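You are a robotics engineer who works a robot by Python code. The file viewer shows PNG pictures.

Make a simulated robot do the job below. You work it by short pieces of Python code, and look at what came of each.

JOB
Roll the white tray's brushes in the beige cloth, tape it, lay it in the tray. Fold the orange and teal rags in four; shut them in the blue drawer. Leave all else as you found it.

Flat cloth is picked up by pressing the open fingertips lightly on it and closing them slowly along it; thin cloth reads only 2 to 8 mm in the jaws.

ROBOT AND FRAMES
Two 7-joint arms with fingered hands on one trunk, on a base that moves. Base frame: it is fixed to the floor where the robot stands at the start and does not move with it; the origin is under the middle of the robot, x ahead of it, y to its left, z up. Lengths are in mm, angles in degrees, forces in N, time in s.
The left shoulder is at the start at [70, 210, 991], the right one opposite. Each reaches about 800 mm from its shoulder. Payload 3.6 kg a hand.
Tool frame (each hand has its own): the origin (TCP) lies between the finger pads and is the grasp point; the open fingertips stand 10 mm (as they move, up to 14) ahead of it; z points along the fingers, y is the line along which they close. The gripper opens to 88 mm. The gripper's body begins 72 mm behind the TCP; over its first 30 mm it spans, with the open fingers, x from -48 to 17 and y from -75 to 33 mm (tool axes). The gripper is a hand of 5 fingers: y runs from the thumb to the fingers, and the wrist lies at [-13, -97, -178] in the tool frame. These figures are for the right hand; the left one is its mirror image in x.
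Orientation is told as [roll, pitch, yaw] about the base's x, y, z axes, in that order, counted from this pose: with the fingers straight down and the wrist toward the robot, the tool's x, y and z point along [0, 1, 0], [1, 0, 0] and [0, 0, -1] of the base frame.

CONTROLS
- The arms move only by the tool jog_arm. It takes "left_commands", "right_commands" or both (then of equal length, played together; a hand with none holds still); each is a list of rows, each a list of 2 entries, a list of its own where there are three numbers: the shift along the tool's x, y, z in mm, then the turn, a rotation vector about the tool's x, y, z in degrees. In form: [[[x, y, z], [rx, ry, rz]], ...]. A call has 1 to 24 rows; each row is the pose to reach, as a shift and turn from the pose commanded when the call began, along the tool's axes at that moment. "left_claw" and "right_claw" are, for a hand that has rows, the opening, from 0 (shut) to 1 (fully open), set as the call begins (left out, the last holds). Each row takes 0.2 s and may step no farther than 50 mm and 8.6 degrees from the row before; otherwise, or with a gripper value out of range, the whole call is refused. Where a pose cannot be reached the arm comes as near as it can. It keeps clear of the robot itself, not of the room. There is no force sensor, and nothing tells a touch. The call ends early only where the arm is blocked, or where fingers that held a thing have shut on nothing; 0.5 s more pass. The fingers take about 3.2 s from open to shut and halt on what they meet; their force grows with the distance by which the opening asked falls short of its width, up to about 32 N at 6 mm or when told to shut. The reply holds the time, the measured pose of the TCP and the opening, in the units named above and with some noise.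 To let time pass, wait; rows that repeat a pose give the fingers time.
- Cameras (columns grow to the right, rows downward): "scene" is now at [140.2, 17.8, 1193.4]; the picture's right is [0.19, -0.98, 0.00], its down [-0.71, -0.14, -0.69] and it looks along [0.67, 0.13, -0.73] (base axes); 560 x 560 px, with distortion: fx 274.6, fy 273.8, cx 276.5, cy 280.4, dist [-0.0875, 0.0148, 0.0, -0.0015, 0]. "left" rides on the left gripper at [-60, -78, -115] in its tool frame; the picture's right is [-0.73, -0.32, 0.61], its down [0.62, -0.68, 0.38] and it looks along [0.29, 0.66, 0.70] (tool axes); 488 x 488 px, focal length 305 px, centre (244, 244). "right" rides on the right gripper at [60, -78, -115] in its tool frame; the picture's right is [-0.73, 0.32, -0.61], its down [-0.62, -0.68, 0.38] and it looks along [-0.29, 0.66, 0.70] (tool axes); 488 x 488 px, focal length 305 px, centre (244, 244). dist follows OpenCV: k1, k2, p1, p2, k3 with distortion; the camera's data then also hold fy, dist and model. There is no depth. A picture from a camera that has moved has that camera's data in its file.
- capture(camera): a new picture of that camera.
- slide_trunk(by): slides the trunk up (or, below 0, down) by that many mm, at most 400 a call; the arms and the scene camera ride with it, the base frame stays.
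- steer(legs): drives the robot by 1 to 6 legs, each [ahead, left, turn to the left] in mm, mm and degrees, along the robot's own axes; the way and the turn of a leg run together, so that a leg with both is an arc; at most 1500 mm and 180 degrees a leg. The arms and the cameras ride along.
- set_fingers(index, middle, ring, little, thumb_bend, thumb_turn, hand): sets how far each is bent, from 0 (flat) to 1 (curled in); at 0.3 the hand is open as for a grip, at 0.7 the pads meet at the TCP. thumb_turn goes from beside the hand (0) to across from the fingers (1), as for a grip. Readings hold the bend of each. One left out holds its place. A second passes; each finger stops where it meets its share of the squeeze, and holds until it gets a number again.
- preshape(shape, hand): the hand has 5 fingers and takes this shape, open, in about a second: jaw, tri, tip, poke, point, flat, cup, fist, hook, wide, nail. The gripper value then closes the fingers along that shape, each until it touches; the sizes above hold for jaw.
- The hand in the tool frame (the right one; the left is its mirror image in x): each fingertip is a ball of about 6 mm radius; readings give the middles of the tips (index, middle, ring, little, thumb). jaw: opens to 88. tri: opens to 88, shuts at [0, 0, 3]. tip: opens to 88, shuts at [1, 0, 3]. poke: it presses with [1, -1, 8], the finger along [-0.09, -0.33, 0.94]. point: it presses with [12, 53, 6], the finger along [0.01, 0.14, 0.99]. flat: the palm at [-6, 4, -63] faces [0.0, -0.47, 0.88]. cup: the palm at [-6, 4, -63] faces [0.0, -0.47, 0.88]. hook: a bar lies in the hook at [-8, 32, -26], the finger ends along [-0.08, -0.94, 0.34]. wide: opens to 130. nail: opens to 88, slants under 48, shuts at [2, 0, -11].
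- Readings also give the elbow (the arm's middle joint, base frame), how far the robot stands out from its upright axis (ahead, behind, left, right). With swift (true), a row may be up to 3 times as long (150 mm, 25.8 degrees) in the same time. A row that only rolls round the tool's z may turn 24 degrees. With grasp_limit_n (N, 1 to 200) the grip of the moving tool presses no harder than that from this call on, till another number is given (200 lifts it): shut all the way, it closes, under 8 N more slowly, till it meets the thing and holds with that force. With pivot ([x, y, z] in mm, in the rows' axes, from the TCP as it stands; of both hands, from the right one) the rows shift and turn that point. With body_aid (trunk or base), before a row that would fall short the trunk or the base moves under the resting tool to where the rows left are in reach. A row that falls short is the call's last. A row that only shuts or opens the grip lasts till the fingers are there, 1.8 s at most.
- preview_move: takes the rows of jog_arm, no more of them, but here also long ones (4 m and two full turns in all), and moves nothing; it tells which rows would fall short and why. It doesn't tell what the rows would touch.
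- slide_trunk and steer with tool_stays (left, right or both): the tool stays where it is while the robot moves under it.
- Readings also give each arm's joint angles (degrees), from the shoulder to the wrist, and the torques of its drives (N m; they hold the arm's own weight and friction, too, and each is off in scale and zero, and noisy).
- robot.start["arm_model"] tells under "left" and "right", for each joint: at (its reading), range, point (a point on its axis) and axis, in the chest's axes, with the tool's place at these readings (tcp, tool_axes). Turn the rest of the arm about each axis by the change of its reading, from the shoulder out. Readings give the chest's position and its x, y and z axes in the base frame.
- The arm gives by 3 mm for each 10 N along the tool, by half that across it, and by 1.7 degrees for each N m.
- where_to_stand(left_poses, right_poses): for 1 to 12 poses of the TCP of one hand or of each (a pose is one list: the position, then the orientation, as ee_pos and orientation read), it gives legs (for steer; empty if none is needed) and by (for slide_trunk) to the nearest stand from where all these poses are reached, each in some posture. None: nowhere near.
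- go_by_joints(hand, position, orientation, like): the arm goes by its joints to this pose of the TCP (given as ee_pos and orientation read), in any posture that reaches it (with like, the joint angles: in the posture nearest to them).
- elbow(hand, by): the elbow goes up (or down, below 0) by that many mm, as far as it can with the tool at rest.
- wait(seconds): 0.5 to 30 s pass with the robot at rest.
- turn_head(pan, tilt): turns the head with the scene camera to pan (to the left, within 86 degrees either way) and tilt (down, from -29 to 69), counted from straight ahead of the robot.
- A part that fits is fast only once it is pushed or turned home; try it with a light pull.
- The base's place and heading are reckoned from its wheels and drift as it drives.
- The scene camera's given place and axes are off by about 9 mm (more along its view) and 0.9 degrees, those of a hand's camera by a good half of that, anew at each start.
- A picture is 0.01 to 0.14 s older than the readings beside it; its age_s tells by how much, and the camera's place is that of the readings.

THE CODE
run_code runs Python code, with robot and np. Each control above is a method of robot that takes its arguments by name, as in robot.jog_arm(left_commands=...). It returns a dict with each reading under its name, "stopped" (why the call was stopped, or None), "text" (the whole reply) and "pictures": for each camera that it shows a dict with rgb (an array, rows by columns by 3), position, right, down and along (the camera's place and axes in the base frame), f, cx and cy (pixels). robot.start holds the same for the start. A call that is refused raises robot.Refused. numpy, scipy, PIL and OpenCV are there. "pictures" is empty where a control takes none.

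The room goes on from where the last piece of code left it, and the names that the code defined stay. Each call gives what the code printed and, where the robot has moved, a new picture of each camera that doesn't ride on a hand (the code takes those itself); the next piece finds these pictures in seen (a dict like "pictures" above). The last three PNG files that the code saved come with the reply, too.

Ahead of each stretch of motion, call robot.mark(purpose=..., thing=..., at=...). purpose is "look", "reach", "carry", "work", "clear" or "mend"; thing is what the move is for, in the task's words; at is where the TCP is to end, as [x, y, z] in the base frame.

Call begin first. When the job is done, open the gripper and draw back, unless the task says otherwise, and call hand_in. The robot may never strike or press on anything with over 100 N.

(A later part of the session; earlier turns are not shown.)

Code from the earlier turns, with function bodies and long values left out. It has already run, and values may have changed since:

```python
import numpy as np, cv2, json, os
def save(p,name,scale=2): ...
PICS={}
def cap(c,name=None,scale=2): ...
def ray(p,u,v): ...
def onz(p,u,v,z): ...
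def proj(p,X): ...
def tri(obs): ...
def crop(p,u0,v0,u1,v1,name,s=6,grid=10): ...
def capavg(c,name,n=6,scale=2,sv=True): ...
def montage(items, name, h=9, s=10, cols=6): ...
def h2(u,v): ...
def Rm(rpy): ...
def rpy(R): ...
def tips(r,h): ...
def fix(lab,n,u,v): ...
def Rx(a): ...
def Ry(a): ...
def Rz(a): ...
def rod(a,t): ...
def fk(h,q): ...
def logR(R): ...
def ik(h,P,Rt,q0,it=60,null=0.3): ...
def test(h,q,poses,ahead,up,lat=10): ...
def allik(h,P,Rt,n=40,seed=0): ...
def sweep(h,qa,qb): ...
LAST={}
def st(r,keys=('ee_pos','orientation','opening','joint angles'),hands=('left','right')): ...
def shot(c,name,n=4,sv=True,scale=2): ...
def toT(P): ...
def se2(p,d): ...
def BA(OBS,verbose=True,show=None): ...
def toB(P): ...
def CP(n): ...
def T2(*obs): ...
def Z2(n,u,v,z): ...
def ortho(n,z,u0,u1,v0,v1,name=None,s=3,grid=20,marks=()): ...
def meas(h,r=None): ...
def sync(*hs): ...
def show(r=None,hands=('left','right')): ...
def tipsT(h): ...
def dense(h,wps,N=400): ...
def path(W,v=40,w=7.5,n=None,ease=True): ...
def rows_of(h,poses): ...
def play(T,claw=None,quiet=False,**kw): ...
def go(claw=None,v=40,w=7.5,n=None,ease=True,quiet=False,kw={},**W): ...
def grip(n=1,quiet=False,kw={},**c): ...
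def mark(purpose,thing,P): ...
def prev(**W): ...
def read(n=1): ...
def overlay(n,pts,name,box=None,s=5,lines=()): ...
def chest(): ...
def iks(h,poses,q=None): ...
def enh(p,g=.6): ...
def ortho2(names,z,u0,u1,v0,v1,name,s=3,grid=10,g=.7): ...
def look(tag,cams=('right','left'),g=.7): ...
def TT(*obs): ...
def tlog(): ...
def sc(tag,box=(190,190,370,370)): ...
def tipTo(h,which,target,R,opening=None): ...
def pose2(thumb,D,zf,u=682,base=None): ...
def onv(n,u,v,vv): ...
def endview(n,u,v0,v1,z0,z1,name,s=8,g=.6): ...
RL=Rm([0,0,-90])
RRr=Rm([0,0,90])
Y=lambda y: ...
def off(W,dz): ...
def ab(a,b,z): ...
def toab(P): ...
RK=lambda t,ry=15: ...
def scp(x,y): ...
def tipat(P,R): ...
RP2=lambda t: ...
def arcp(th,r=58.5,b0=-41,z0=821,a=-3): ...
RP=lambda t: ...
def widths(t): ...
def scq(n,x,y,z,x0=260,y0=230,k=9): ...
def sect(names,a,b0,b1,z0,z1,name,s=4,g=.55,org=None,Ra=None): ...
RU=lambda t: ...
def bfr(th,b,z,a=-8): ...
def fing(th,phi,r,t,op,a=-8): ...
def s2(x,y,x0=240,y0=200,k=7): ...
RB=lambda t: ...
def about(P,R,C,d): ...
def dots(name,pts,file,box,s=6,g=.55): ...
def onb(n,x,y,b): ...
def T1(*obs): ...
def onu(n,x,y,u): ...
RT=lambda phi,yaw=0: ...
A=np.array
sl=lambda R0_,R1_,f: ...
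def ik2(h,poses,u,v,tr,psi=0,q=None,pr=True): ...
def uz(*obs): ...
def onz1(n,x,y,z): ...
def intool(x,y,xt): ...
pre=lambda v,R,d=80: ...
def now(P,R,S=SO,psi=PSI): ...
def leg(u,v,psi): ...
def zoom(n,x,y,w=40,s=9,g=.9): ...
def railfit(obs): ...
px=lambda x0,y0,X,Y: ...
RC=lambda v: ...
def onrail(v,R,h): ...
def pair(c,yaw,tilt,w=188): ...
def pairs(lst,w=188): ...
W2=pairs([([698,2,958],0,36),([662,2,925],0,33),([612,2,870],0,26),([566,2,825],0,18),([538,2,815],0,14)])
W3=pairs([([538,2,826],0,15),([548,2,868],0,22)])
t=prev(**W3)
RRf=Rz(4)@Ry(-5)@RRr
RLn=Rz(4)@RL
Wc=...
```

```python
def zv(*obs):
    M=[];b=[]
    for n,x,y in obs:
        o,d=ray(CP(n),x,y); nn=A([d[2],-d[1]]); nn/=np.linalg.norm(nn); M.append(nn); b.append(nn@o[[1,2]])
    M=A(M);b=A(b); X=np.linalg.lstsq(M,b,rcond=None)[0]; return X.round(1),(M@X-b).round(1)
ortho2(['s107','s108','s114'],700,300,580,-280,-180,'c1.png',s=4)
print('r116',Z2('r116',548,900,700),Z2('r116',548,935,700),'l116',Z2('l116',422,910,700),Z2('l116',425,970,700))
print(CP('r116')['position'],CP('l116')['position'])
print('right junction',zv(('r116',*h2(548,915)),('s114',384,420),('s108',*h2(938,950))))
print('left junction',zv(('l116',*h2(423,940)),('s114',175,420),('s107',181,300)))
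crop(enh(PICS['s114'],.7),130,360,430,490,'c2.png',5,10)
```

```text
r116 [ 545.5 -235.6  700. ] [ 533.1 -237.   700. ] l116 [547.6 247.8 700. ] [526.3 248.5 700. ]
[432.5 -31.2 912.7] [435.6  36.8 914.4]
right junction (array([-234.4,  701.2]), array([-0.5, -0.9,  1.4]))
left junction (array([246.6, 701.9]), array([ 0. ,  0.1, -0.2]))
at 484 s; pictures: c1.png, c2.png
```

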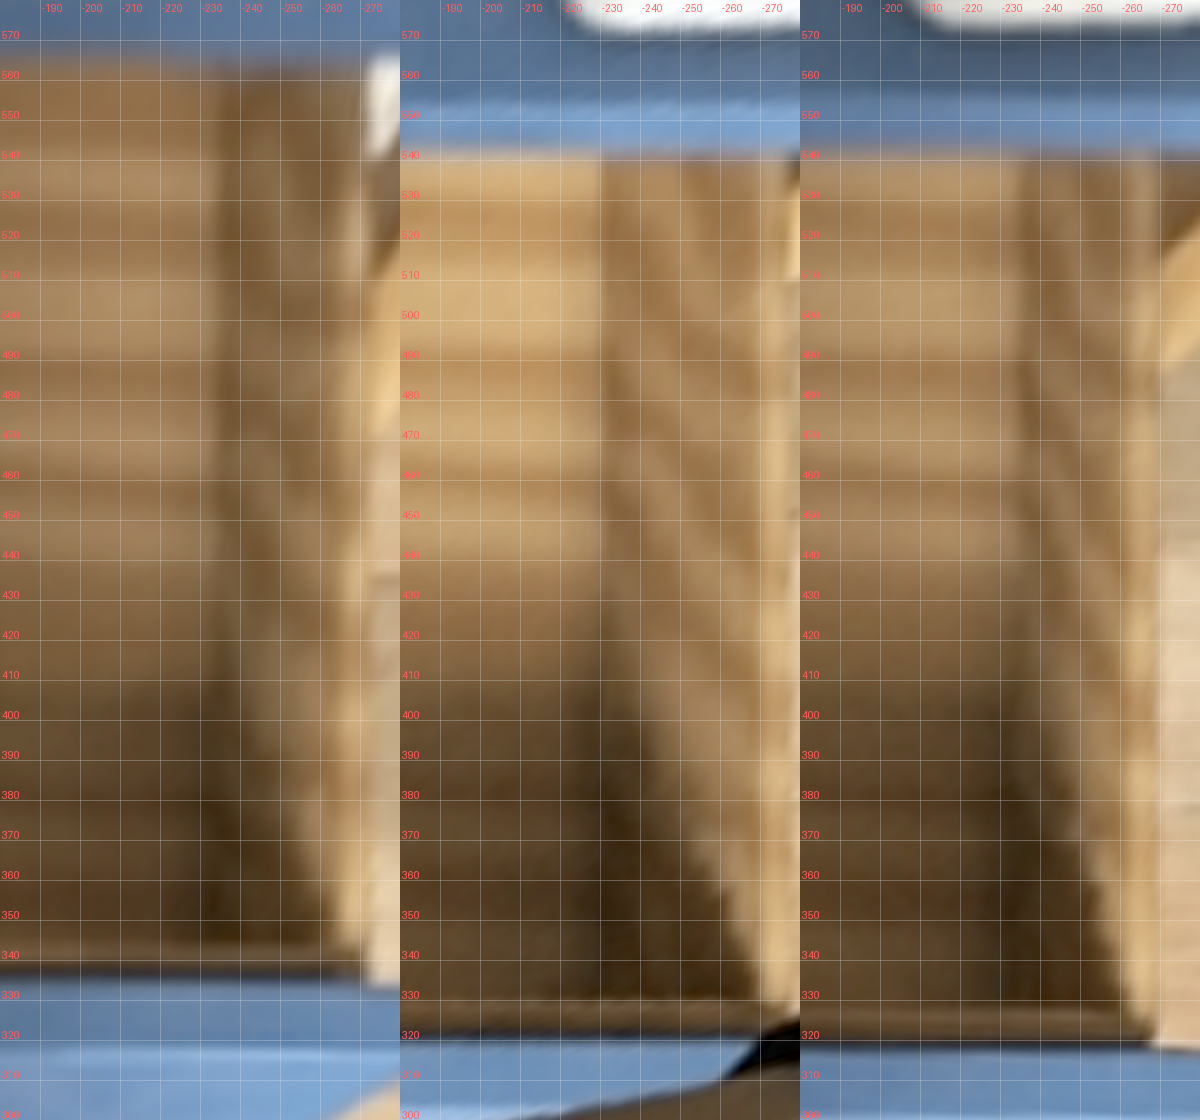

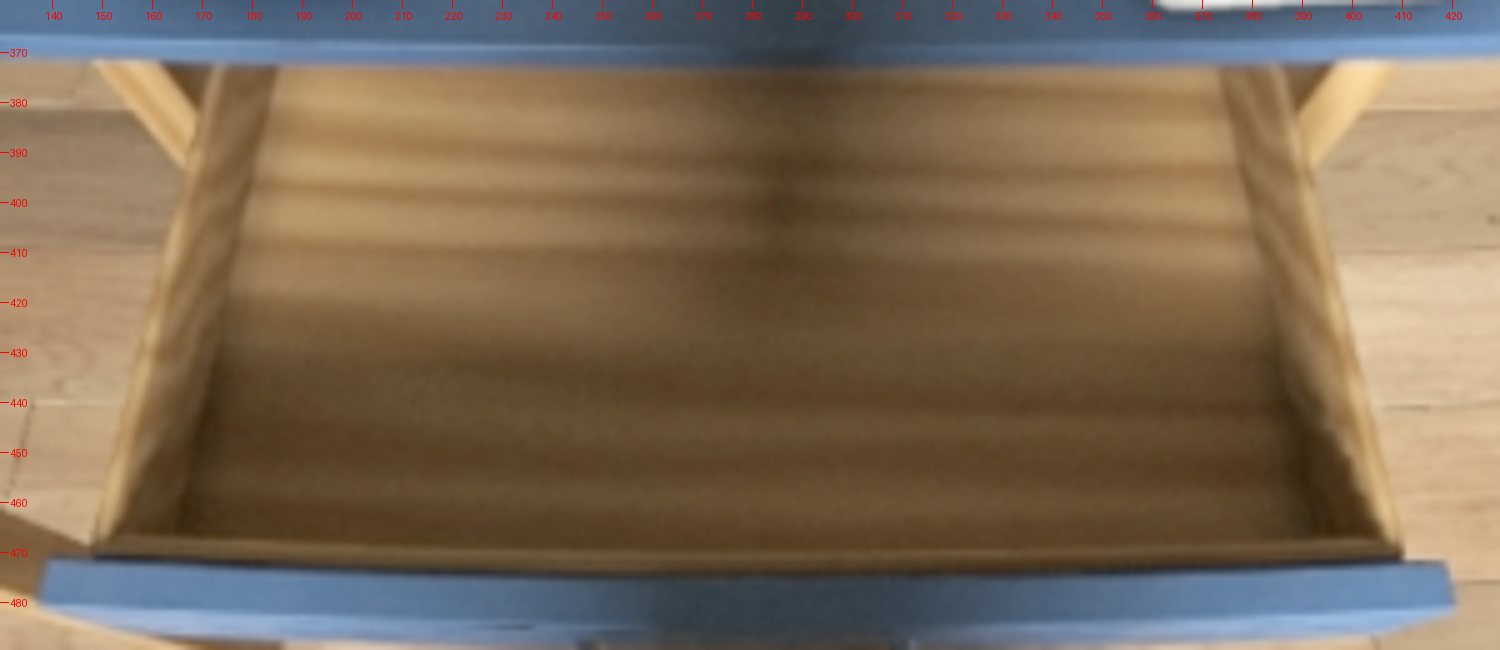

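```python
def duo(u,v,z,yaw=0,tr=5,tl=0,gap=119):
    "u,v: middle between the hands; right is the far one"
    d=Rz(yaw)@A([gap/2,0,0]); c=A([u,v,z],float)
    return (c+d,Rz(yaw)@Ry(-tr)@RRr),(c-d,Rz(yaw)@Ry(-tl)@RL)
def duos(lst,**k):
    pp=[duo(*x,**k) for x in lst]; return dict(right=[p[0] for p in pp],left=[p[1] for p in pp])
seq=duos([(597.5,9,808,4),(590,9,945,4,8),(440,60,935,2,14,3),(412,190,880,0,18,5),(412,200,812,0,18,5),(412,110,730,0,18,5),(412,75,714,0,18,5),(412,60,800,0,18,5)])
full={h:Wc[h]+seq[h] for h in Wc}
print(prev(**full)[:600])
iks('right',full['right'][3:]); iks('left',full['left'][3:])
```

```text
left hand would fall short: row 6, 7, 8, 9 (row 6: joint 3, 7 at its end (1 is at the shoulder); short by 71.0 mm and 2.0 degrees; another posture of the arm reaches the last pose; with body_aid the robot looks for a place from which the rows are in reach)
right hand would fall short: row 7, 8 (row 7: the arm would meet the other arm; short by 101.0 mm and 3.0 degrees; another posture of the arm reaches the last pose; with body_aid the robot looks for a place from which the rows are in reach)
left fingertips at the last pose, as now bent (base frame): [[333.0, 98.0, 796.0], [347.0, 100.0, 797.
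   right [656.9  13.2 808. ] q [ 72.  17. -95.  63. -69.  48. 115.] err 0.0 0.0 elbow [ 452. -268. 1076.] wrist [661. -84. 986.]
   right [649.4  13.2 945. ] q [ 89.  25. -98.  80. -67.  50. 129.] err 0.0 0.0 elbow [ 457. -305. 1164.] wrist [ 644.  -84. 1123.]
   right [499.5  62.1 935. ] q [  58.   26.  -69.  119. -119.   69.  168.] err 0.0 0.0 elbow [ 417. -312. 1031.] wrist [ 472.  -36. 1111.]
   right [471.5 190.  880. ] q [  41.    0.  -69.  104. -148.   76.  166.] err 0.0 0.0 elbow [ 378. -176.  950.] wrist [ 429.   93. 1053.]
   right [471.5 200.  812. ] q [  31.   -2.  -67.   96. -155.   68.  157.] err 0.0 0.0 elbow [ 333. -165.  916.] wrist [429. 103. 985.]
   right [471.5 110.  730. ] q [  15.    9.  -55.   99. -154.   60.  139.] err 0.0 0.0 elbow [ 261. -226.  880.] wrist [429.  13. 903.]
   right [471.5  75.  714. ] q [  11.   13.  -51.  100. -151.   58.  134.] err 0.0 0.0 elbow [ 243. -248.  878.] wrist [429. -22. 887.]
   right [471.5  60.  800. ] q [  21.   19.  -55.  115. -147.   69.  147.] err 0.0 0.0 elbow [ 286. -282.  900.] wrist [429. -37. 973.]
   left [538.1   4.8 808. ] q [ 101.   15. -142.   98.  -24.    7.  112.] err 0.0 0.0 elbow [ 468.  279. 1206.] wrist [544. 102. 986.]
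   left [530.6   4.8 945. ] q [ 121.   20. -139.  110.  -29.   16.  129.] err 0.0 0.0 elbow [ 432.  303. 1308.] wrist [ 536.  102. 1123.]
   left [380.5  57.9 935. ] q [ 81.  53. -97. 144.  71. -50.   5.] err 5.8 1.6 elbow [ 376.  444. 1137.] wrist [ 391.  153. 1112.]
   left [352.5 190.  880. ] q [ 45.  87. -77. 144.  86. -41. -44.] err 7.9 2.2 elbow [ 207.  523. 1145.] wrist [ 363.  293. 1052.]
   left [352.5 200.  812. ] q [ 24.  82. -68. 138.  73. -35. -44.] err 0.0 0.0 elbow [ 207.  519. 1116.] wrist [350. 297. 990.]
   left [352.5 110.  730. ] q [ 16.  57. -69. 127.  48. -42. -30.] err 0.0 0.0 elbow [232. 461. 994.] wrist [350. 207. 908.]
   left [352.5  75.  714. ] q [ 16.  49. -70. 123.  42. -45. -27.] err 0.0 0.0 elbow [238. 433. 963.] wrist [350. 172. 892.]
   left [352.5  60.  800. ] q [ 32.  52. -78. 137.  43. -54. -11.] err 0.0 0.0 elbow [286. 442. 996.] wrist [350. 157. 978.]
at 484 s; pictures: scene
```

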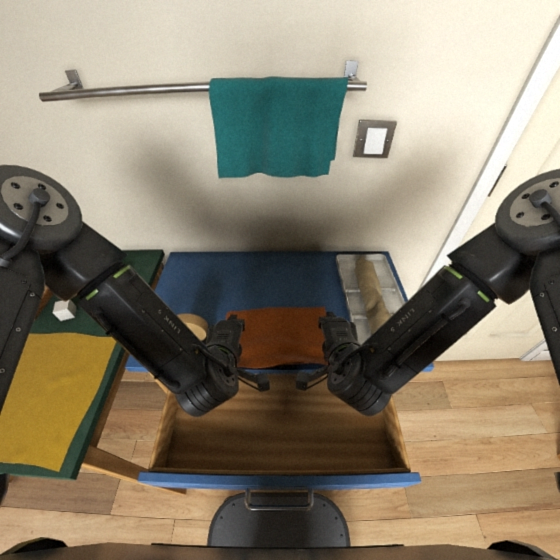

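```python
def jsim(h,q1,n=6):
    q0=A(LAST[h+'_joint angles']); c,Rc=chest()
    for f in np.linspace(0,1,n):
        p,R,pts,_=fk(h,q0+(A(q1)-q0)*f); p=c+Rc@p; R=Rc@R; sx=1 if h=='right' else -1
        print('  ',h,p.round(0),'z',R[:,2].round(2),'cam',(p+R@A([60*sx,-78,-115])).round(0),'elbow',(c+Rc@pts[3]).round(0))
qR=iks('right',[(A([657,13,862.]),RRf)],q=A([50,20,-60,67,90,-58,-58.])); qL=iks('left',[(A([538,5,862.]),RLn)],q=A([45,33,-65,102,70,-51,-23.]))
jsim('right',qR); jsim('left',qL)
seq=duos([(597.5,9,808,4),(590,0,925,4,8),(440,-70,920,2,14,3),(412,-85,880,0,18,5),(412,-75,812,0,18,5),(412,-165,730,0,18,5),(412,-190,714,0,18,5)])
iks('right',seq['right'],q=qR); iks('left',seq['left'],q=qL)
```

```text
right [657.  13. 862.] q [ 69.  20. -80.  69.  98. -58. -56.] err 0.0 0.0 elbow [ 447. -281. 1071.] wrist [ 661.  -84. 1040.]
   left [538.   5. 862.] q [ 66.  34. -84. 104.  81. -52. -21.] err 0.0 0.0 elbow [ 416.  365. 1064.] wrist [ 544.  103. 1040.]
   right [545. -93. 858.] z [ 0.3  0.  -0.9] cam [433. -33. 941.] elbow [ 460. -286. 1216.]
   right [567. -81. 837.] z [ 0.2 -0.3 -0.9] cam [459.  -8. 915.] elbow [ 464. -282. 1186.]
   right [578. -61. 829.] z [ 0.  -0.5 -0.9] cam [478.   5. 922.] elbow [ 464. -280. 1156.]
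   right [590. -33. 833.] z [-0.1 -0.5 -0.9] cam [502.   1. 951.] elbow [ 461. -279. 1127.]
   right [614.  -5. 844.] z [-0.  -0.3 -0.9] cam [542. -26. 976.] elbow [ 455. -279. 1099.]
   right [657.  13. 862.] z [ 0.1  0.  -1. ] cam [593. -70. 971.] elbow [ 447. -281. 1071.]
   left [543.  95. 852.] z [ 0.3 -0.  -0.9] cam [433.  36. 937.] elbow [ 467.  278. 1218.]
   left [521.  76. 825.] z [ 0.1  0.2 -1. ] cam [421.  14. 920.] elbow [ 467.  294. 1182.]
   left [502.  54. 816.] z [-0.1  0.3 -0.9] cam [411.   6. 927.] elbow [ 461.  311. 1148.]
   left [495.  32. 821.] z [-0.1  0.3 -0.9] cam [415.  14. 949.] elbow [ 451.  328. 1117.]
   left [506.  13. 838.] z [-0.1  0.2 -1. ] cam [437.  40. 970.] elbow [ 436.  346. 1088.]
   left [538.   5. 862.] z [ 0. -0. -1.] cam [473.  79. 977.] elbow [ 416.  365. 1064.]
   right [656.9  13.2 808. ] q [ 63.  17. -77.  63.  94. -57. -62.] err 0.0 0.0 elbow [ 437. -265. 1039.] wrist [661. -84. 986.]
   right [649.4   4.2 925. ] q [ 77.  26. -82.  80.  99. -58. -49.] err 0.0 0.0 elbow [ 448. -310. 1109.] wrist [ 644.  -93. 1103.]
   right [499.5 -67.9 920. ] q [ 69.  54. -82. 127.  76. -51. -25.] err 0.0 0.0 elbow [ 356. -434. 1102.] wrist [ 472. -166. 1096.]
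   right [471.5 -85.  880. ] q [ 54.  59. -77. 134.  60. -49. -22.] err 0.0 0.0 elbow [ 316. -451. 1071.] wrist [ 429. -182. 1053.]
   right [471.5 -75.  812. ] q [ 41.  54. -74. 126.  51. -45. -27.] err 0.0 0.0 elbow [ 303. -434. 1023.] wrist [ 429. -172.  985.]
   right [ 471.5 -165.   730. ] q [ 27.  62. -68. 112.  68. -31. -57.] err 0.0 0.0 elbow [ 251. -459. 1026.] wrist [ 429. -262.  903.]
   right [ 471.5 -190.   714. ] q [ 21.  62. -62. 108.  76. -30. -68.] err 0.0 0.0 elbow [ 236. -461. 1022.] wrist [ 429. -287.  887.]
   left [538.1   4.8 808. ] q [ 57.  32. -82.  98.  77. -50. -26.] err 0.0 0.0 elbow [ 403.  356. 1028.] wrist [544. 102. 986.]
   left [530.6  -4.2 925. ] q [ 76.  34. -86. 109.  87. -53. -14.] err 0.0 0.0 elbow [ 431.  366. 1111.] wrist [ 537.   93. 1103.]
   left [380.5 -72.1 920. ] q [ 80.  22. -98. 132.  56. -55.  29.] err 0.0 0.0 elbow [ 459.  306. 1119.] wrist [ 380.   25. 1098.]
   left [352.5 -85.  880. ] q [  72.   18. -102.  132.   44.  -58.   31.] err 0.0 0.0 elbow [ 453.  285. 1076.] wrist [ 350.   12. 1058.]
   left [352.5 -75.  812. ] q [ 53.  23. -97. 126.  35. -59.  16.] err 0.0 0.0 elbow [400. 310. 992.] wrist [350.  22. 990.]
   left [ 352.5 -165.   730. ] q [ 35.   7. -90. 100.  28. -56.   2.] err 0.0 0.0 elbow [343. 224. 919.] wrist [350. -68. 908.]
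   left [ 352.5 -190.   714. ] q [ 31.   2. -87.  92.  27. -55.  -2.] err 0.0 0.0 elbow [325. 198. 909.] wrist [350. -93. 892.]
at 484 s; pictures: none, as the robot has not moved
```

```python
mark('reach','orange rag',A([657,13,808.]))
r=robot.elbow(hand='right',by=-170); show(r,['right'])
r=robot.elbow(hand='left',by=-170); show(r,['left']); sync()
print(toT(LAST['left_elbow']),toT(LAST['right_elbow']))
full={h:Wc[h]+seq[h] for h in Wc}
print(prev(**full)[:600])
```

```text
t 484.2 stopped None
  right [546.1 -92.9 856.5] [ -0.  -18.9   0.1] open 53.1 err [-0.2  0.  -0.1] q [ 103   19 -146  130   13  -82  142]
t 484.7 stopped None
  left [545.3  95.2 851.3] [ -0.4 -18.1   0. ] open 53.3 err [-0.  -0.1  0.5] q [ 103   14 -147  129   16  -81  145]
[ 465.7  278.8 1219. ] [ 458.3 -285.6 1216. ]
every row is in reach
left fingertips at the last pose, as now bent (base frame): [[383.0, -146.0, 708.0], [397.0, -144.0, 709.0], [399.0, -104.0, 761.0], [407.0, -101.0, 766.0], [376.0, -78.0, 710.0]]
right fingertips at the last pose, as now bent (base frame): [[489.0, -57.0, 708.0], [502.0, -55.0, 712.0], [507.0, -93.0, 764.0], [514.0, -93.0, 772.0], [509.0, -122.0, 711.0]]
at 485 s; pictures: scene
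```

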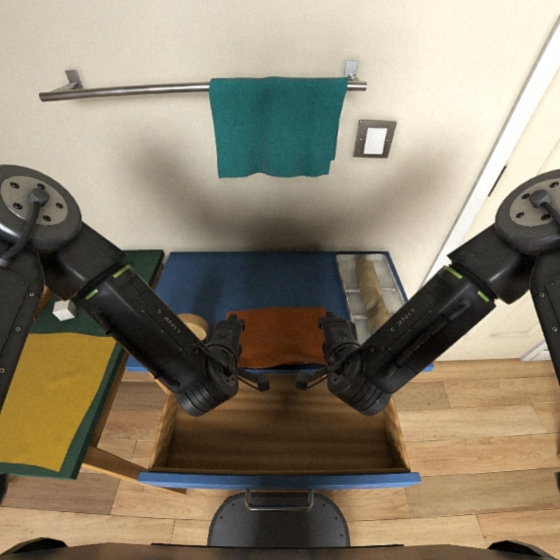

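```python
go(**Wc,n=16)
print(toT(LAST['left_elbow']),toT(LAST['right_elbow']))
shot('scene','s118',sv=False); look('118',['right','left'])
ortho2(['r118','l118'],803,490,720,-150,170,'c1.png',s=3)
```

```text
t 488.5 stopped None
  right [656.5  13.9 846.1] [-5.8 -0.2 93.8] open 53.1 err [-0.5  0.9  1.1] q [  95   13 -130   70  -25   32   99]
  left [537.9   5.5 844.4] [  0.    0.3 -86.1] open 53.3 err [-0.1  0.5 -0.6] q [ 109   13 -146  103    1    8   92]
[ 461.   270.6 1250. ] [ 469.8 -250.2 1181. ]
at 488 s; pictures: scene, r118.png, l118.png, c1.png
```

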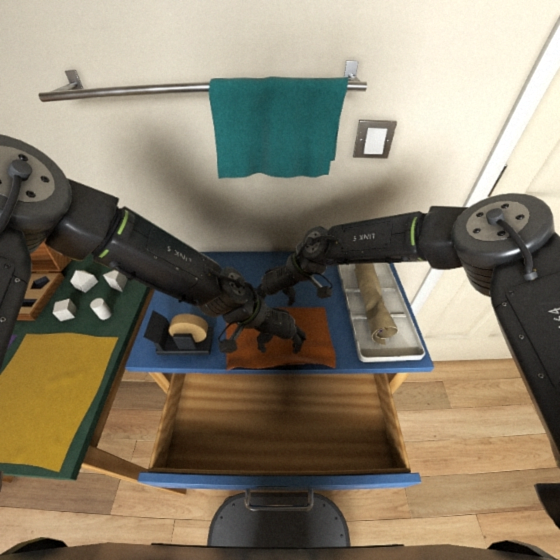

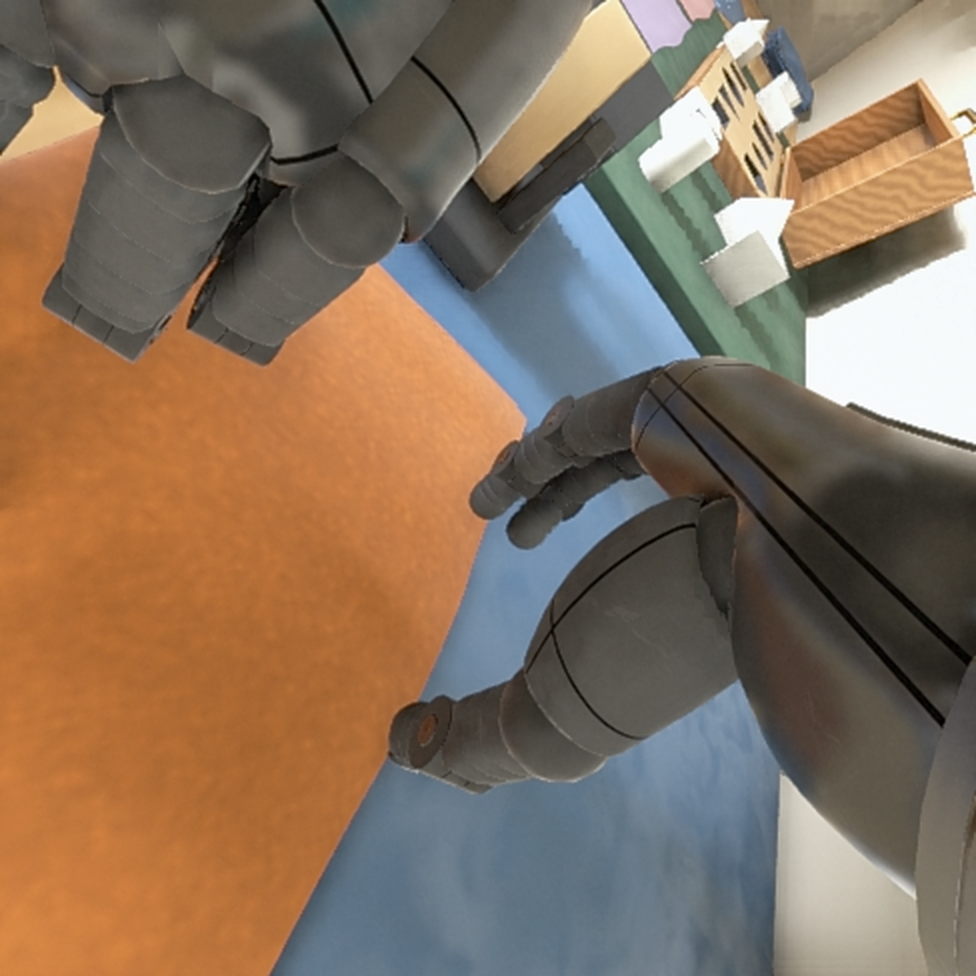

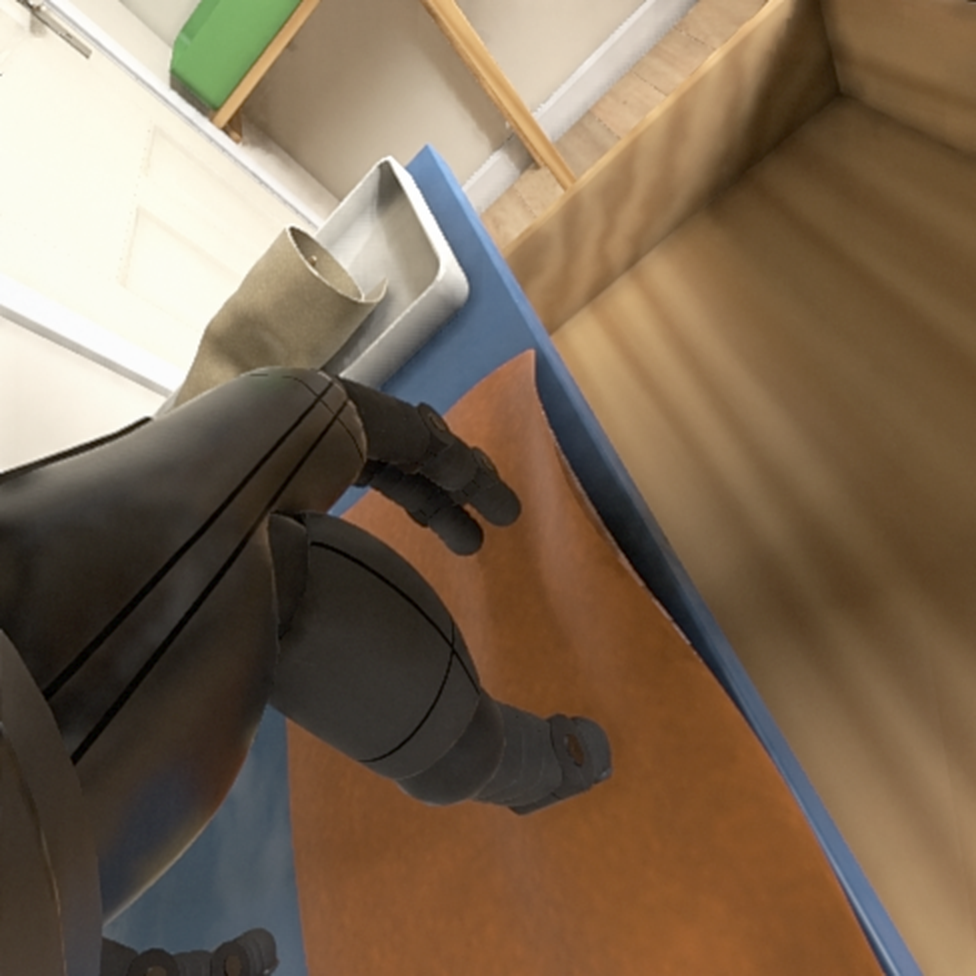

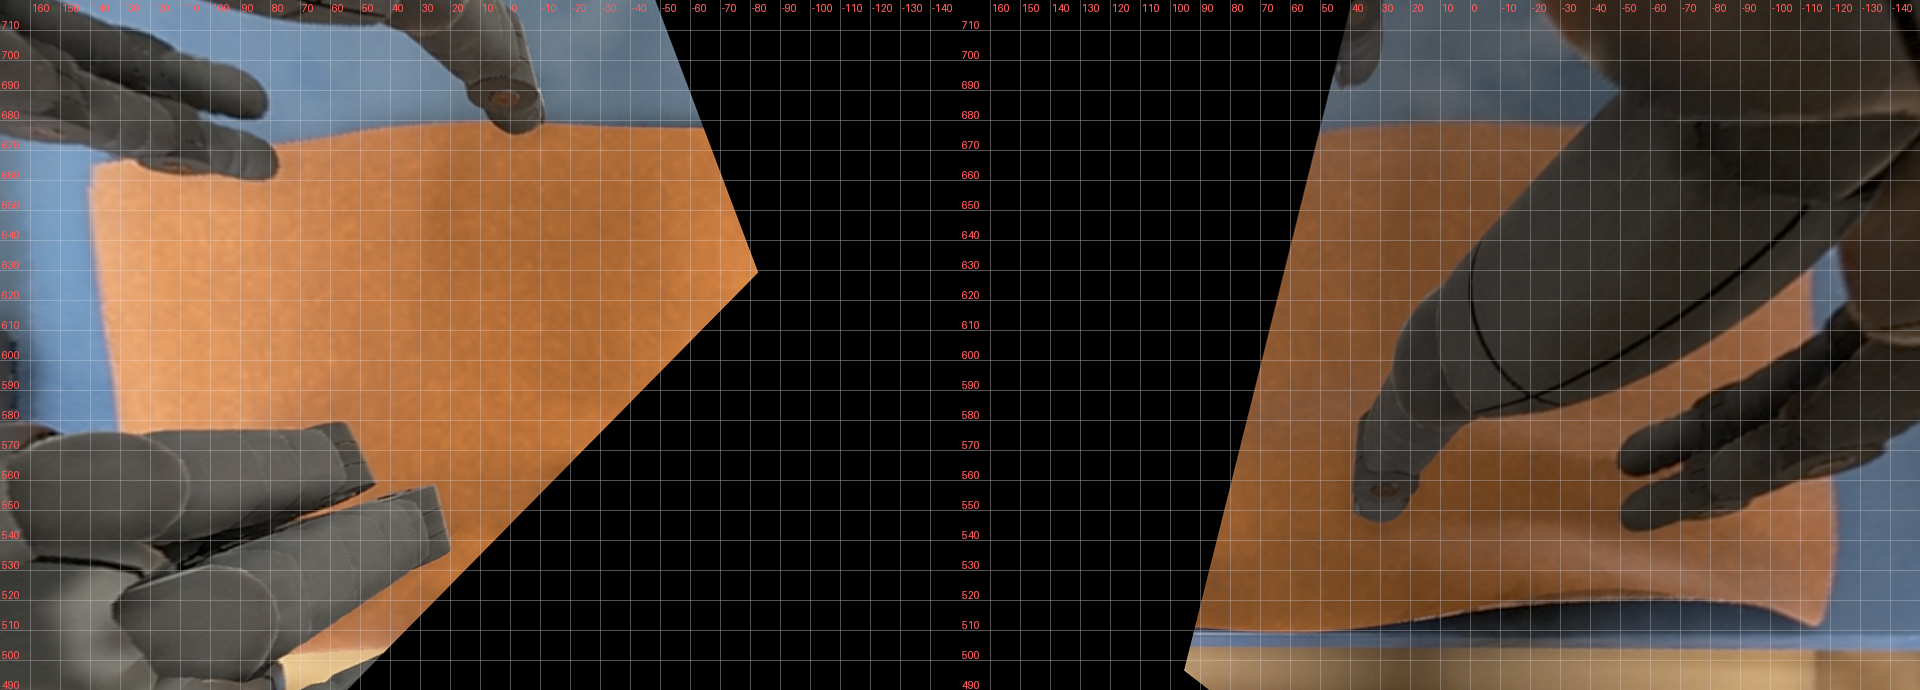

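```python
r=robot.elbow(hand='left',by=-150); show(r,['left']); print(r['text'][:300])
print(toT(LAST['left_elbow']))
print(prev(**seq)[:500])
print('drawer corner',Z2('l118',840,95,701))
```

```text
t 490.5 stopped None
  left [538.3   6.2 844.5] [  0.    0.3 -86.2] open 53.3 err [ 0.3  1.2 -0.5] q [ 76  33 -99 103 -94  41 160]
clock: 490.5
left_ee_pos: [525.7, 116.0, 844.5]
left_orientation: [0.0, 0.3, -74.4]
left_opening: 53.3
left_shape: tri
left_bend: [0.45, 0.45, 0.95, 0.97, 0.47, 0.99]
left_fingertips: [[-7.2, 32.9, 4.0], [7.1, 34.1, 2.5], [21.1, -5.7, -47.1], [30.2, -7.2, -51.8], [-0.2, -35.1, 2.7]]
left_joint angle
[ 430.2  362.8 1101. ]
every row is in reach
left fingertips at the last pose, as now bent (base frame): [[383.0, -146.0, 708.0], [397.0, -144.0, 710.0], [398.0, -104.0, 761.0], [407.0, -101.0, 767.0], [376.0, -78.0, 710.0]]
right fingertips at the last pose, as now bent (base frame): [[489.0, -57.0, 708.0], [502.0, -55.0, 712.0], [507.0, -93.0, 764.0], [514.0, -93.0, 772.0], [509.0, -122.0, 711.0]]
drawer corner [ 321.3 -231.7  701. ]
at 491 s; pictures: scene
```

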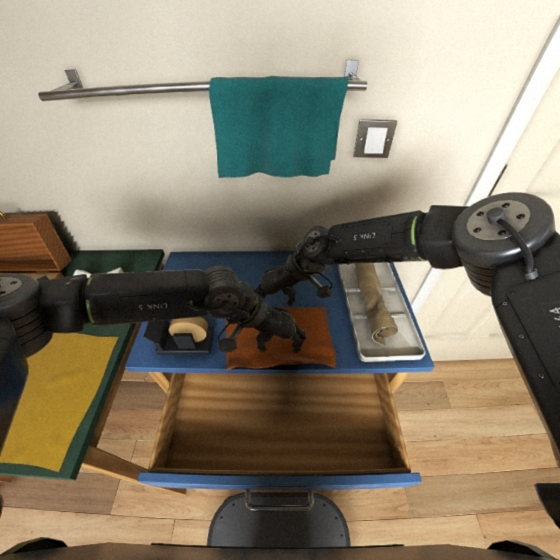

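```python
W=dict(right=[(A([657,13.5,808.3]),RRf)],left=[(A([538,3.5,808.8]),RLn)])
go(**W,n=6)
for h in ('right','left'): print(tipsT(h)[[0,1,4]].round(1))
mark('work','orange rag',W['right'][0][0])
grip(left=24,right=24,kw=dict(grasp_limit_n=7))
look('119',['right','left'])
for h in ('right','left'): print(tipsT(h)[[0,1,4]].round(1))
```

```text
t 492.3 stopped None
  right [657.1  14.5 811.1] [-5.8 -0.3 93.8] open 53.1 err [0.1 1.  2.8] q [  88   13 -125   65  -32   33  100]
  left [538.2   3.4 810.9] [  0.1  -0.1 -86.2] open 52.9 err [ 0.2 -0.1  2.1] q [  72   32 -100   99  -95   38  157]
[[648.9  47.2 807.3]
 [661.7  47.6 809.2]
 [660.1 -19.3 809.5]]
[[533.3 -29.9 806.9]
 [547.7 -29.  808. ]
 [535.7  38.5 808.1]]
t 493.7 stopped None
  left [537.8   3.1 810.4] [  0.    0.  -86.2] open 23.6 err [-0.2 -0.4  1.6] q [  72   32 -100   99  -95   38  157]
  right [656.9  14.4 810.9] [-5.7  0.  93.8] open 22.9 err [-0.1  0.9  2.6] q [  88   13 -126   65  -32   33  101]
[[649.1  30.5 807. ]
 [663.1  28.9 809.1]
 [657.    3.2 810. ]]
[[531.4 -12.9 807.8]
 [545.5 -12.1 808.1]
 [536.2  15.  809.2]]
at 494 s; pictures: scene, r119.png, l119.png
```

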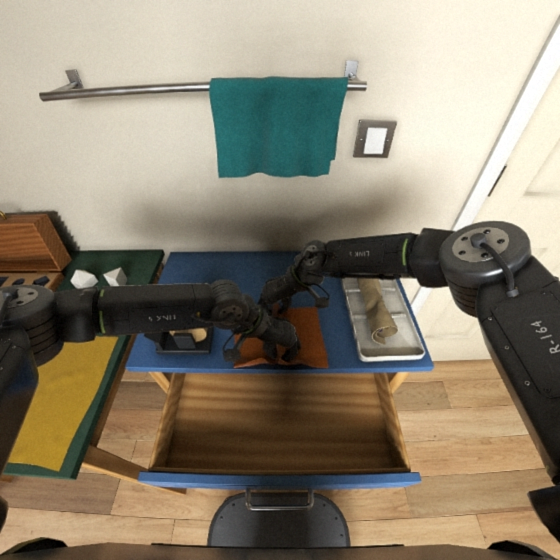

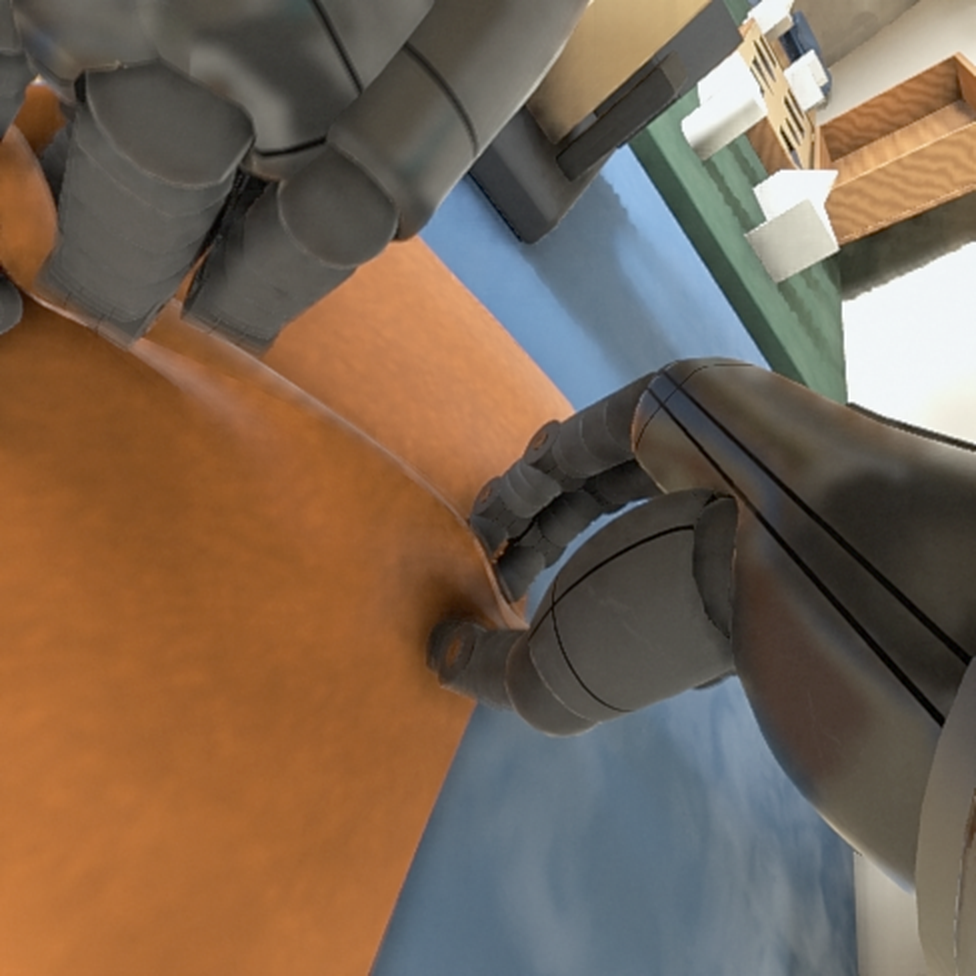

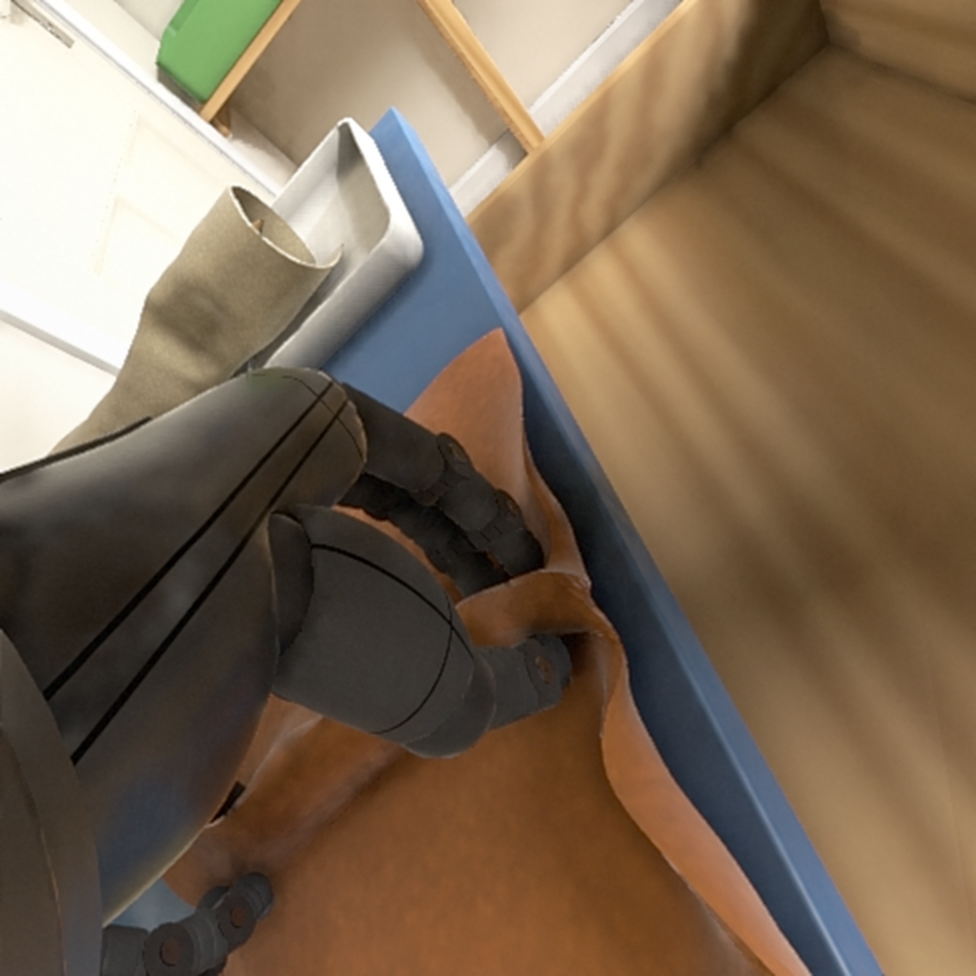

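```python
grip(left=0,right=0,kw=dict(grasp_limit_n=18))
for h in ('right','left'): print(tipsT(h)[[0,1,4]].round(1))
W=duos([(597.5,8.5,860,4.5)])
mark('work','orange rag',W['right'][0][0])
go(**W,n=6)
shot('scene','s120',sv=False); look('120',['right','left']); crop(enh(PICS['s120']),200,240,360,400,'c1.png',5,0)
```

```text
t 495.4 stopped None
  left [538.3   4.  810.1] [  0.    0.1 -86.2] open 8.8 err [0.3 0.5 1.3] q [  72   32 -100   99  -95   38  157]
  right [657.3  14.1 811.3] [-5.8  0.2 93.8] open 11.9 err [0.3 0.6 3. ] q [  88   13 -126   65  -32   33  101]
[[651.5  22.9 809.8]
 [663.9  21.7 810.8]
 [657.   10.1 812.2]]
[[531.9  -3.3 807.6]
 [545.1  -3.1 808.2]
 [537.9   9.2 809.5]]
t 497.2 stopped None
  right [656.2  13.7 861.4] [-5.7  0.2 94.3] open 4.5 err [-0.6  0.5  1.4] q [  95   15 -126   71  -32   35  105]
  left [538.3   4.9 859.5] [ -0.1   0.2 -85.8] open 6.1 err [ 0.2  1.  -0.5] q [ 77  34 -98 104 -94  43 162]
at 497 s; pictures: scene, r120.png, l120.png, c1.png
```

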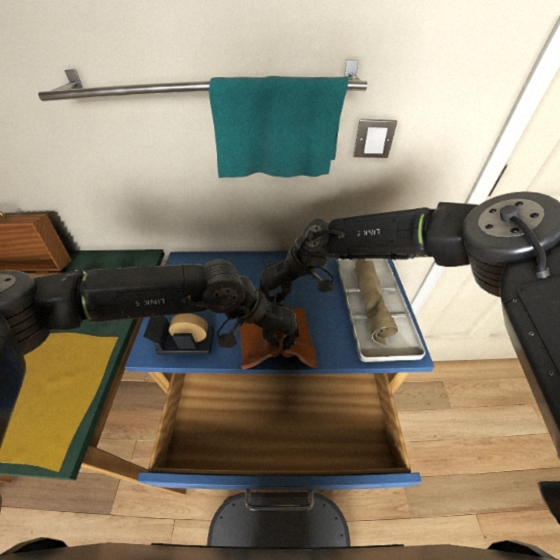

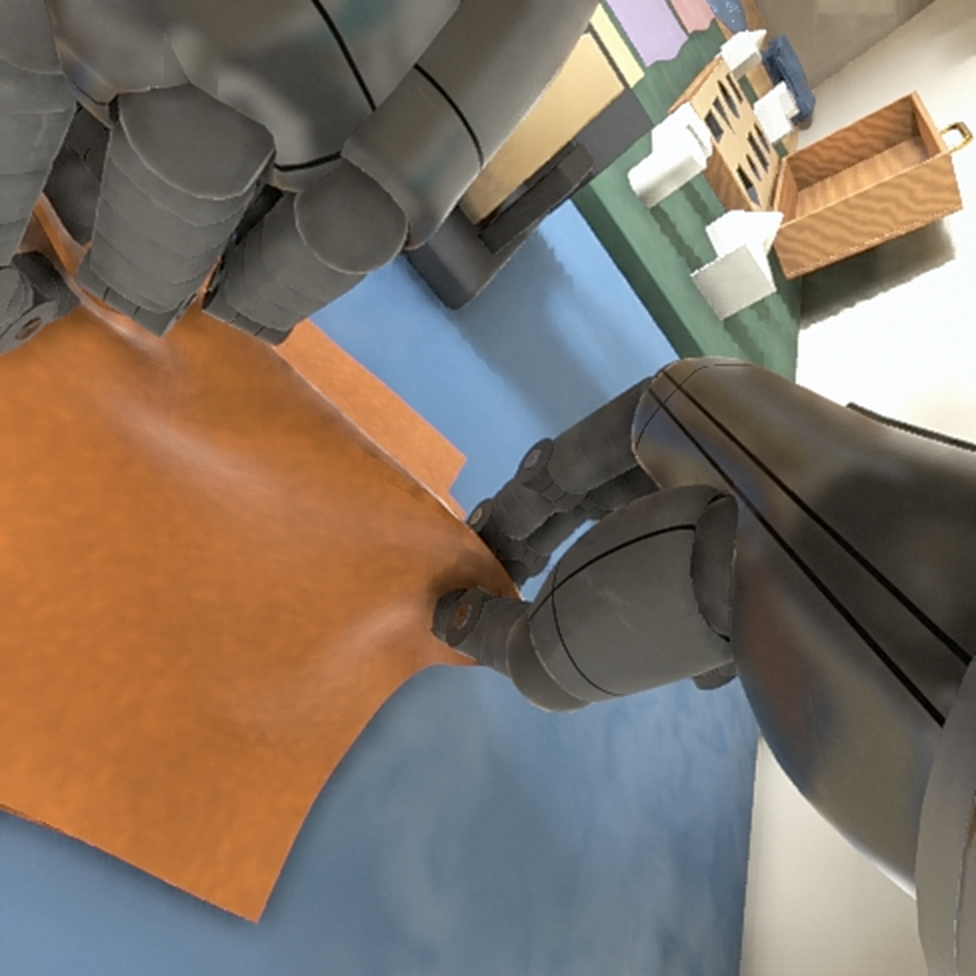

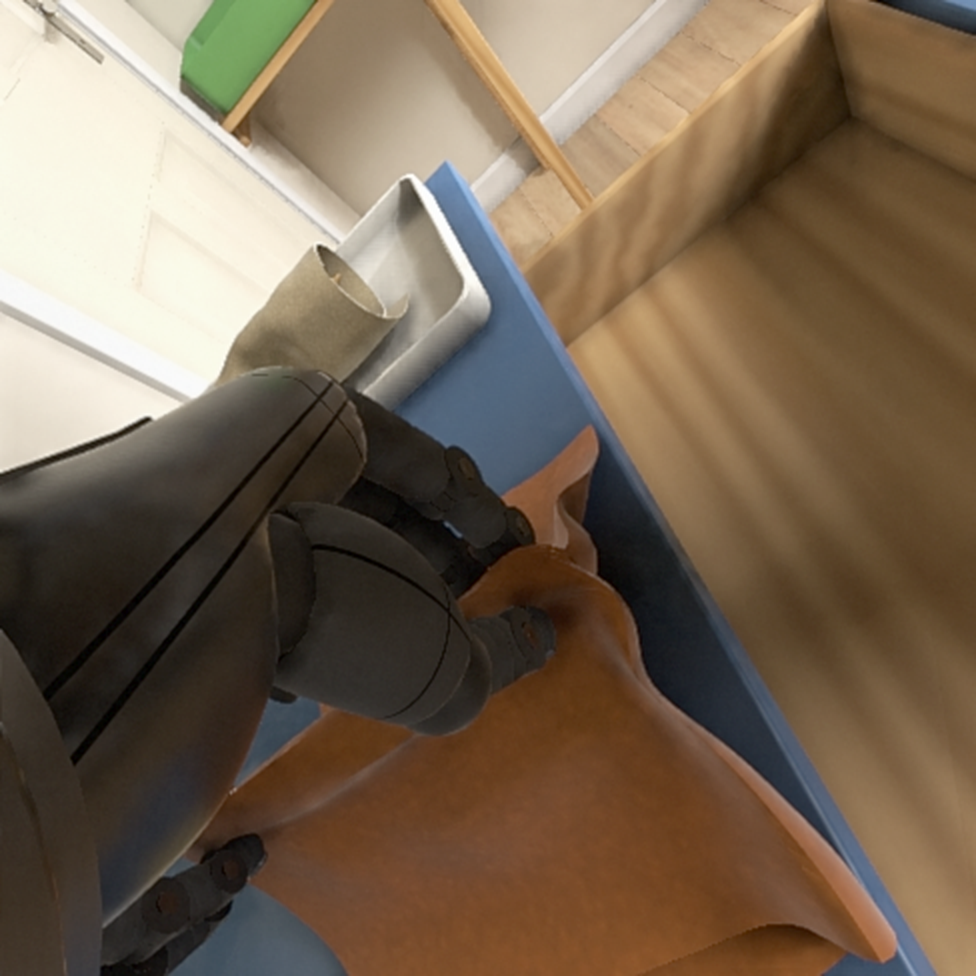

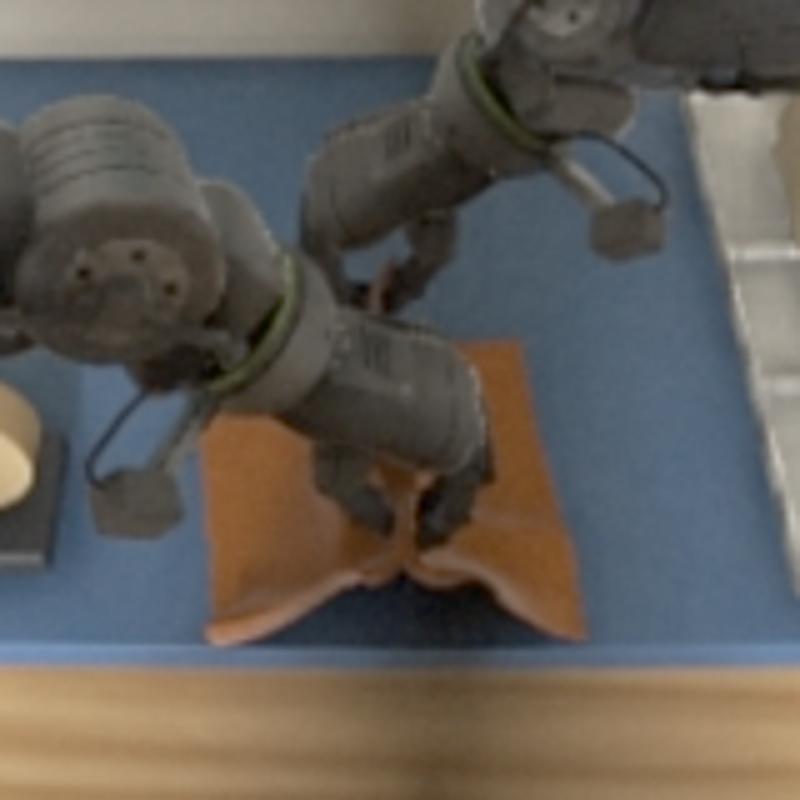

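```python
W=duos([(590,3,922,4,8),(470,-30,925,2,14,3),(414,-35,895,0,18,5)])
t=prev(**W); print(t[:300])
if t.startswith('every'):
    mark('carry','orange rag',A([471,-165,714.]))
    go(**W,n=16)
    shot('scene','s121',sv=False); look('121',['right','left']); crop(enh(PICS['s121']),200,300,400,500,'c1.png',5,0)
```

```text
every row is in reach
left fingertips at the last pose, as now bent (base frame): [[348.0, 30.0, 890.0], [364.0, 34.0, 892.0], [369.0, 46.0, 950.0], [378.0, 49.0, 955.0], [353.0, 45.0, 893.0]]
right fingertips at the last pose, as now bent (base frame): [[463.0, 70.0, 889.0], [473.0, 71.0, 892.0], [
t 503.6 stopped None
  right [471.9 -33.4 893.8] [-19.   -0.   89.8] open 4.3 err [-1.6  1.6 -1.2] q [  65   49  -87  134 -128   51  173]
  left [354.4 -34.8 894.1] [  4.7   0.3 -89.9] open 6.1 err [-0.1  0.2 -0.9] q [ 118    4 -136  140   11  -29   93]
at 505 s; pictures: scene, r121.png, l121.png, c1.png
```

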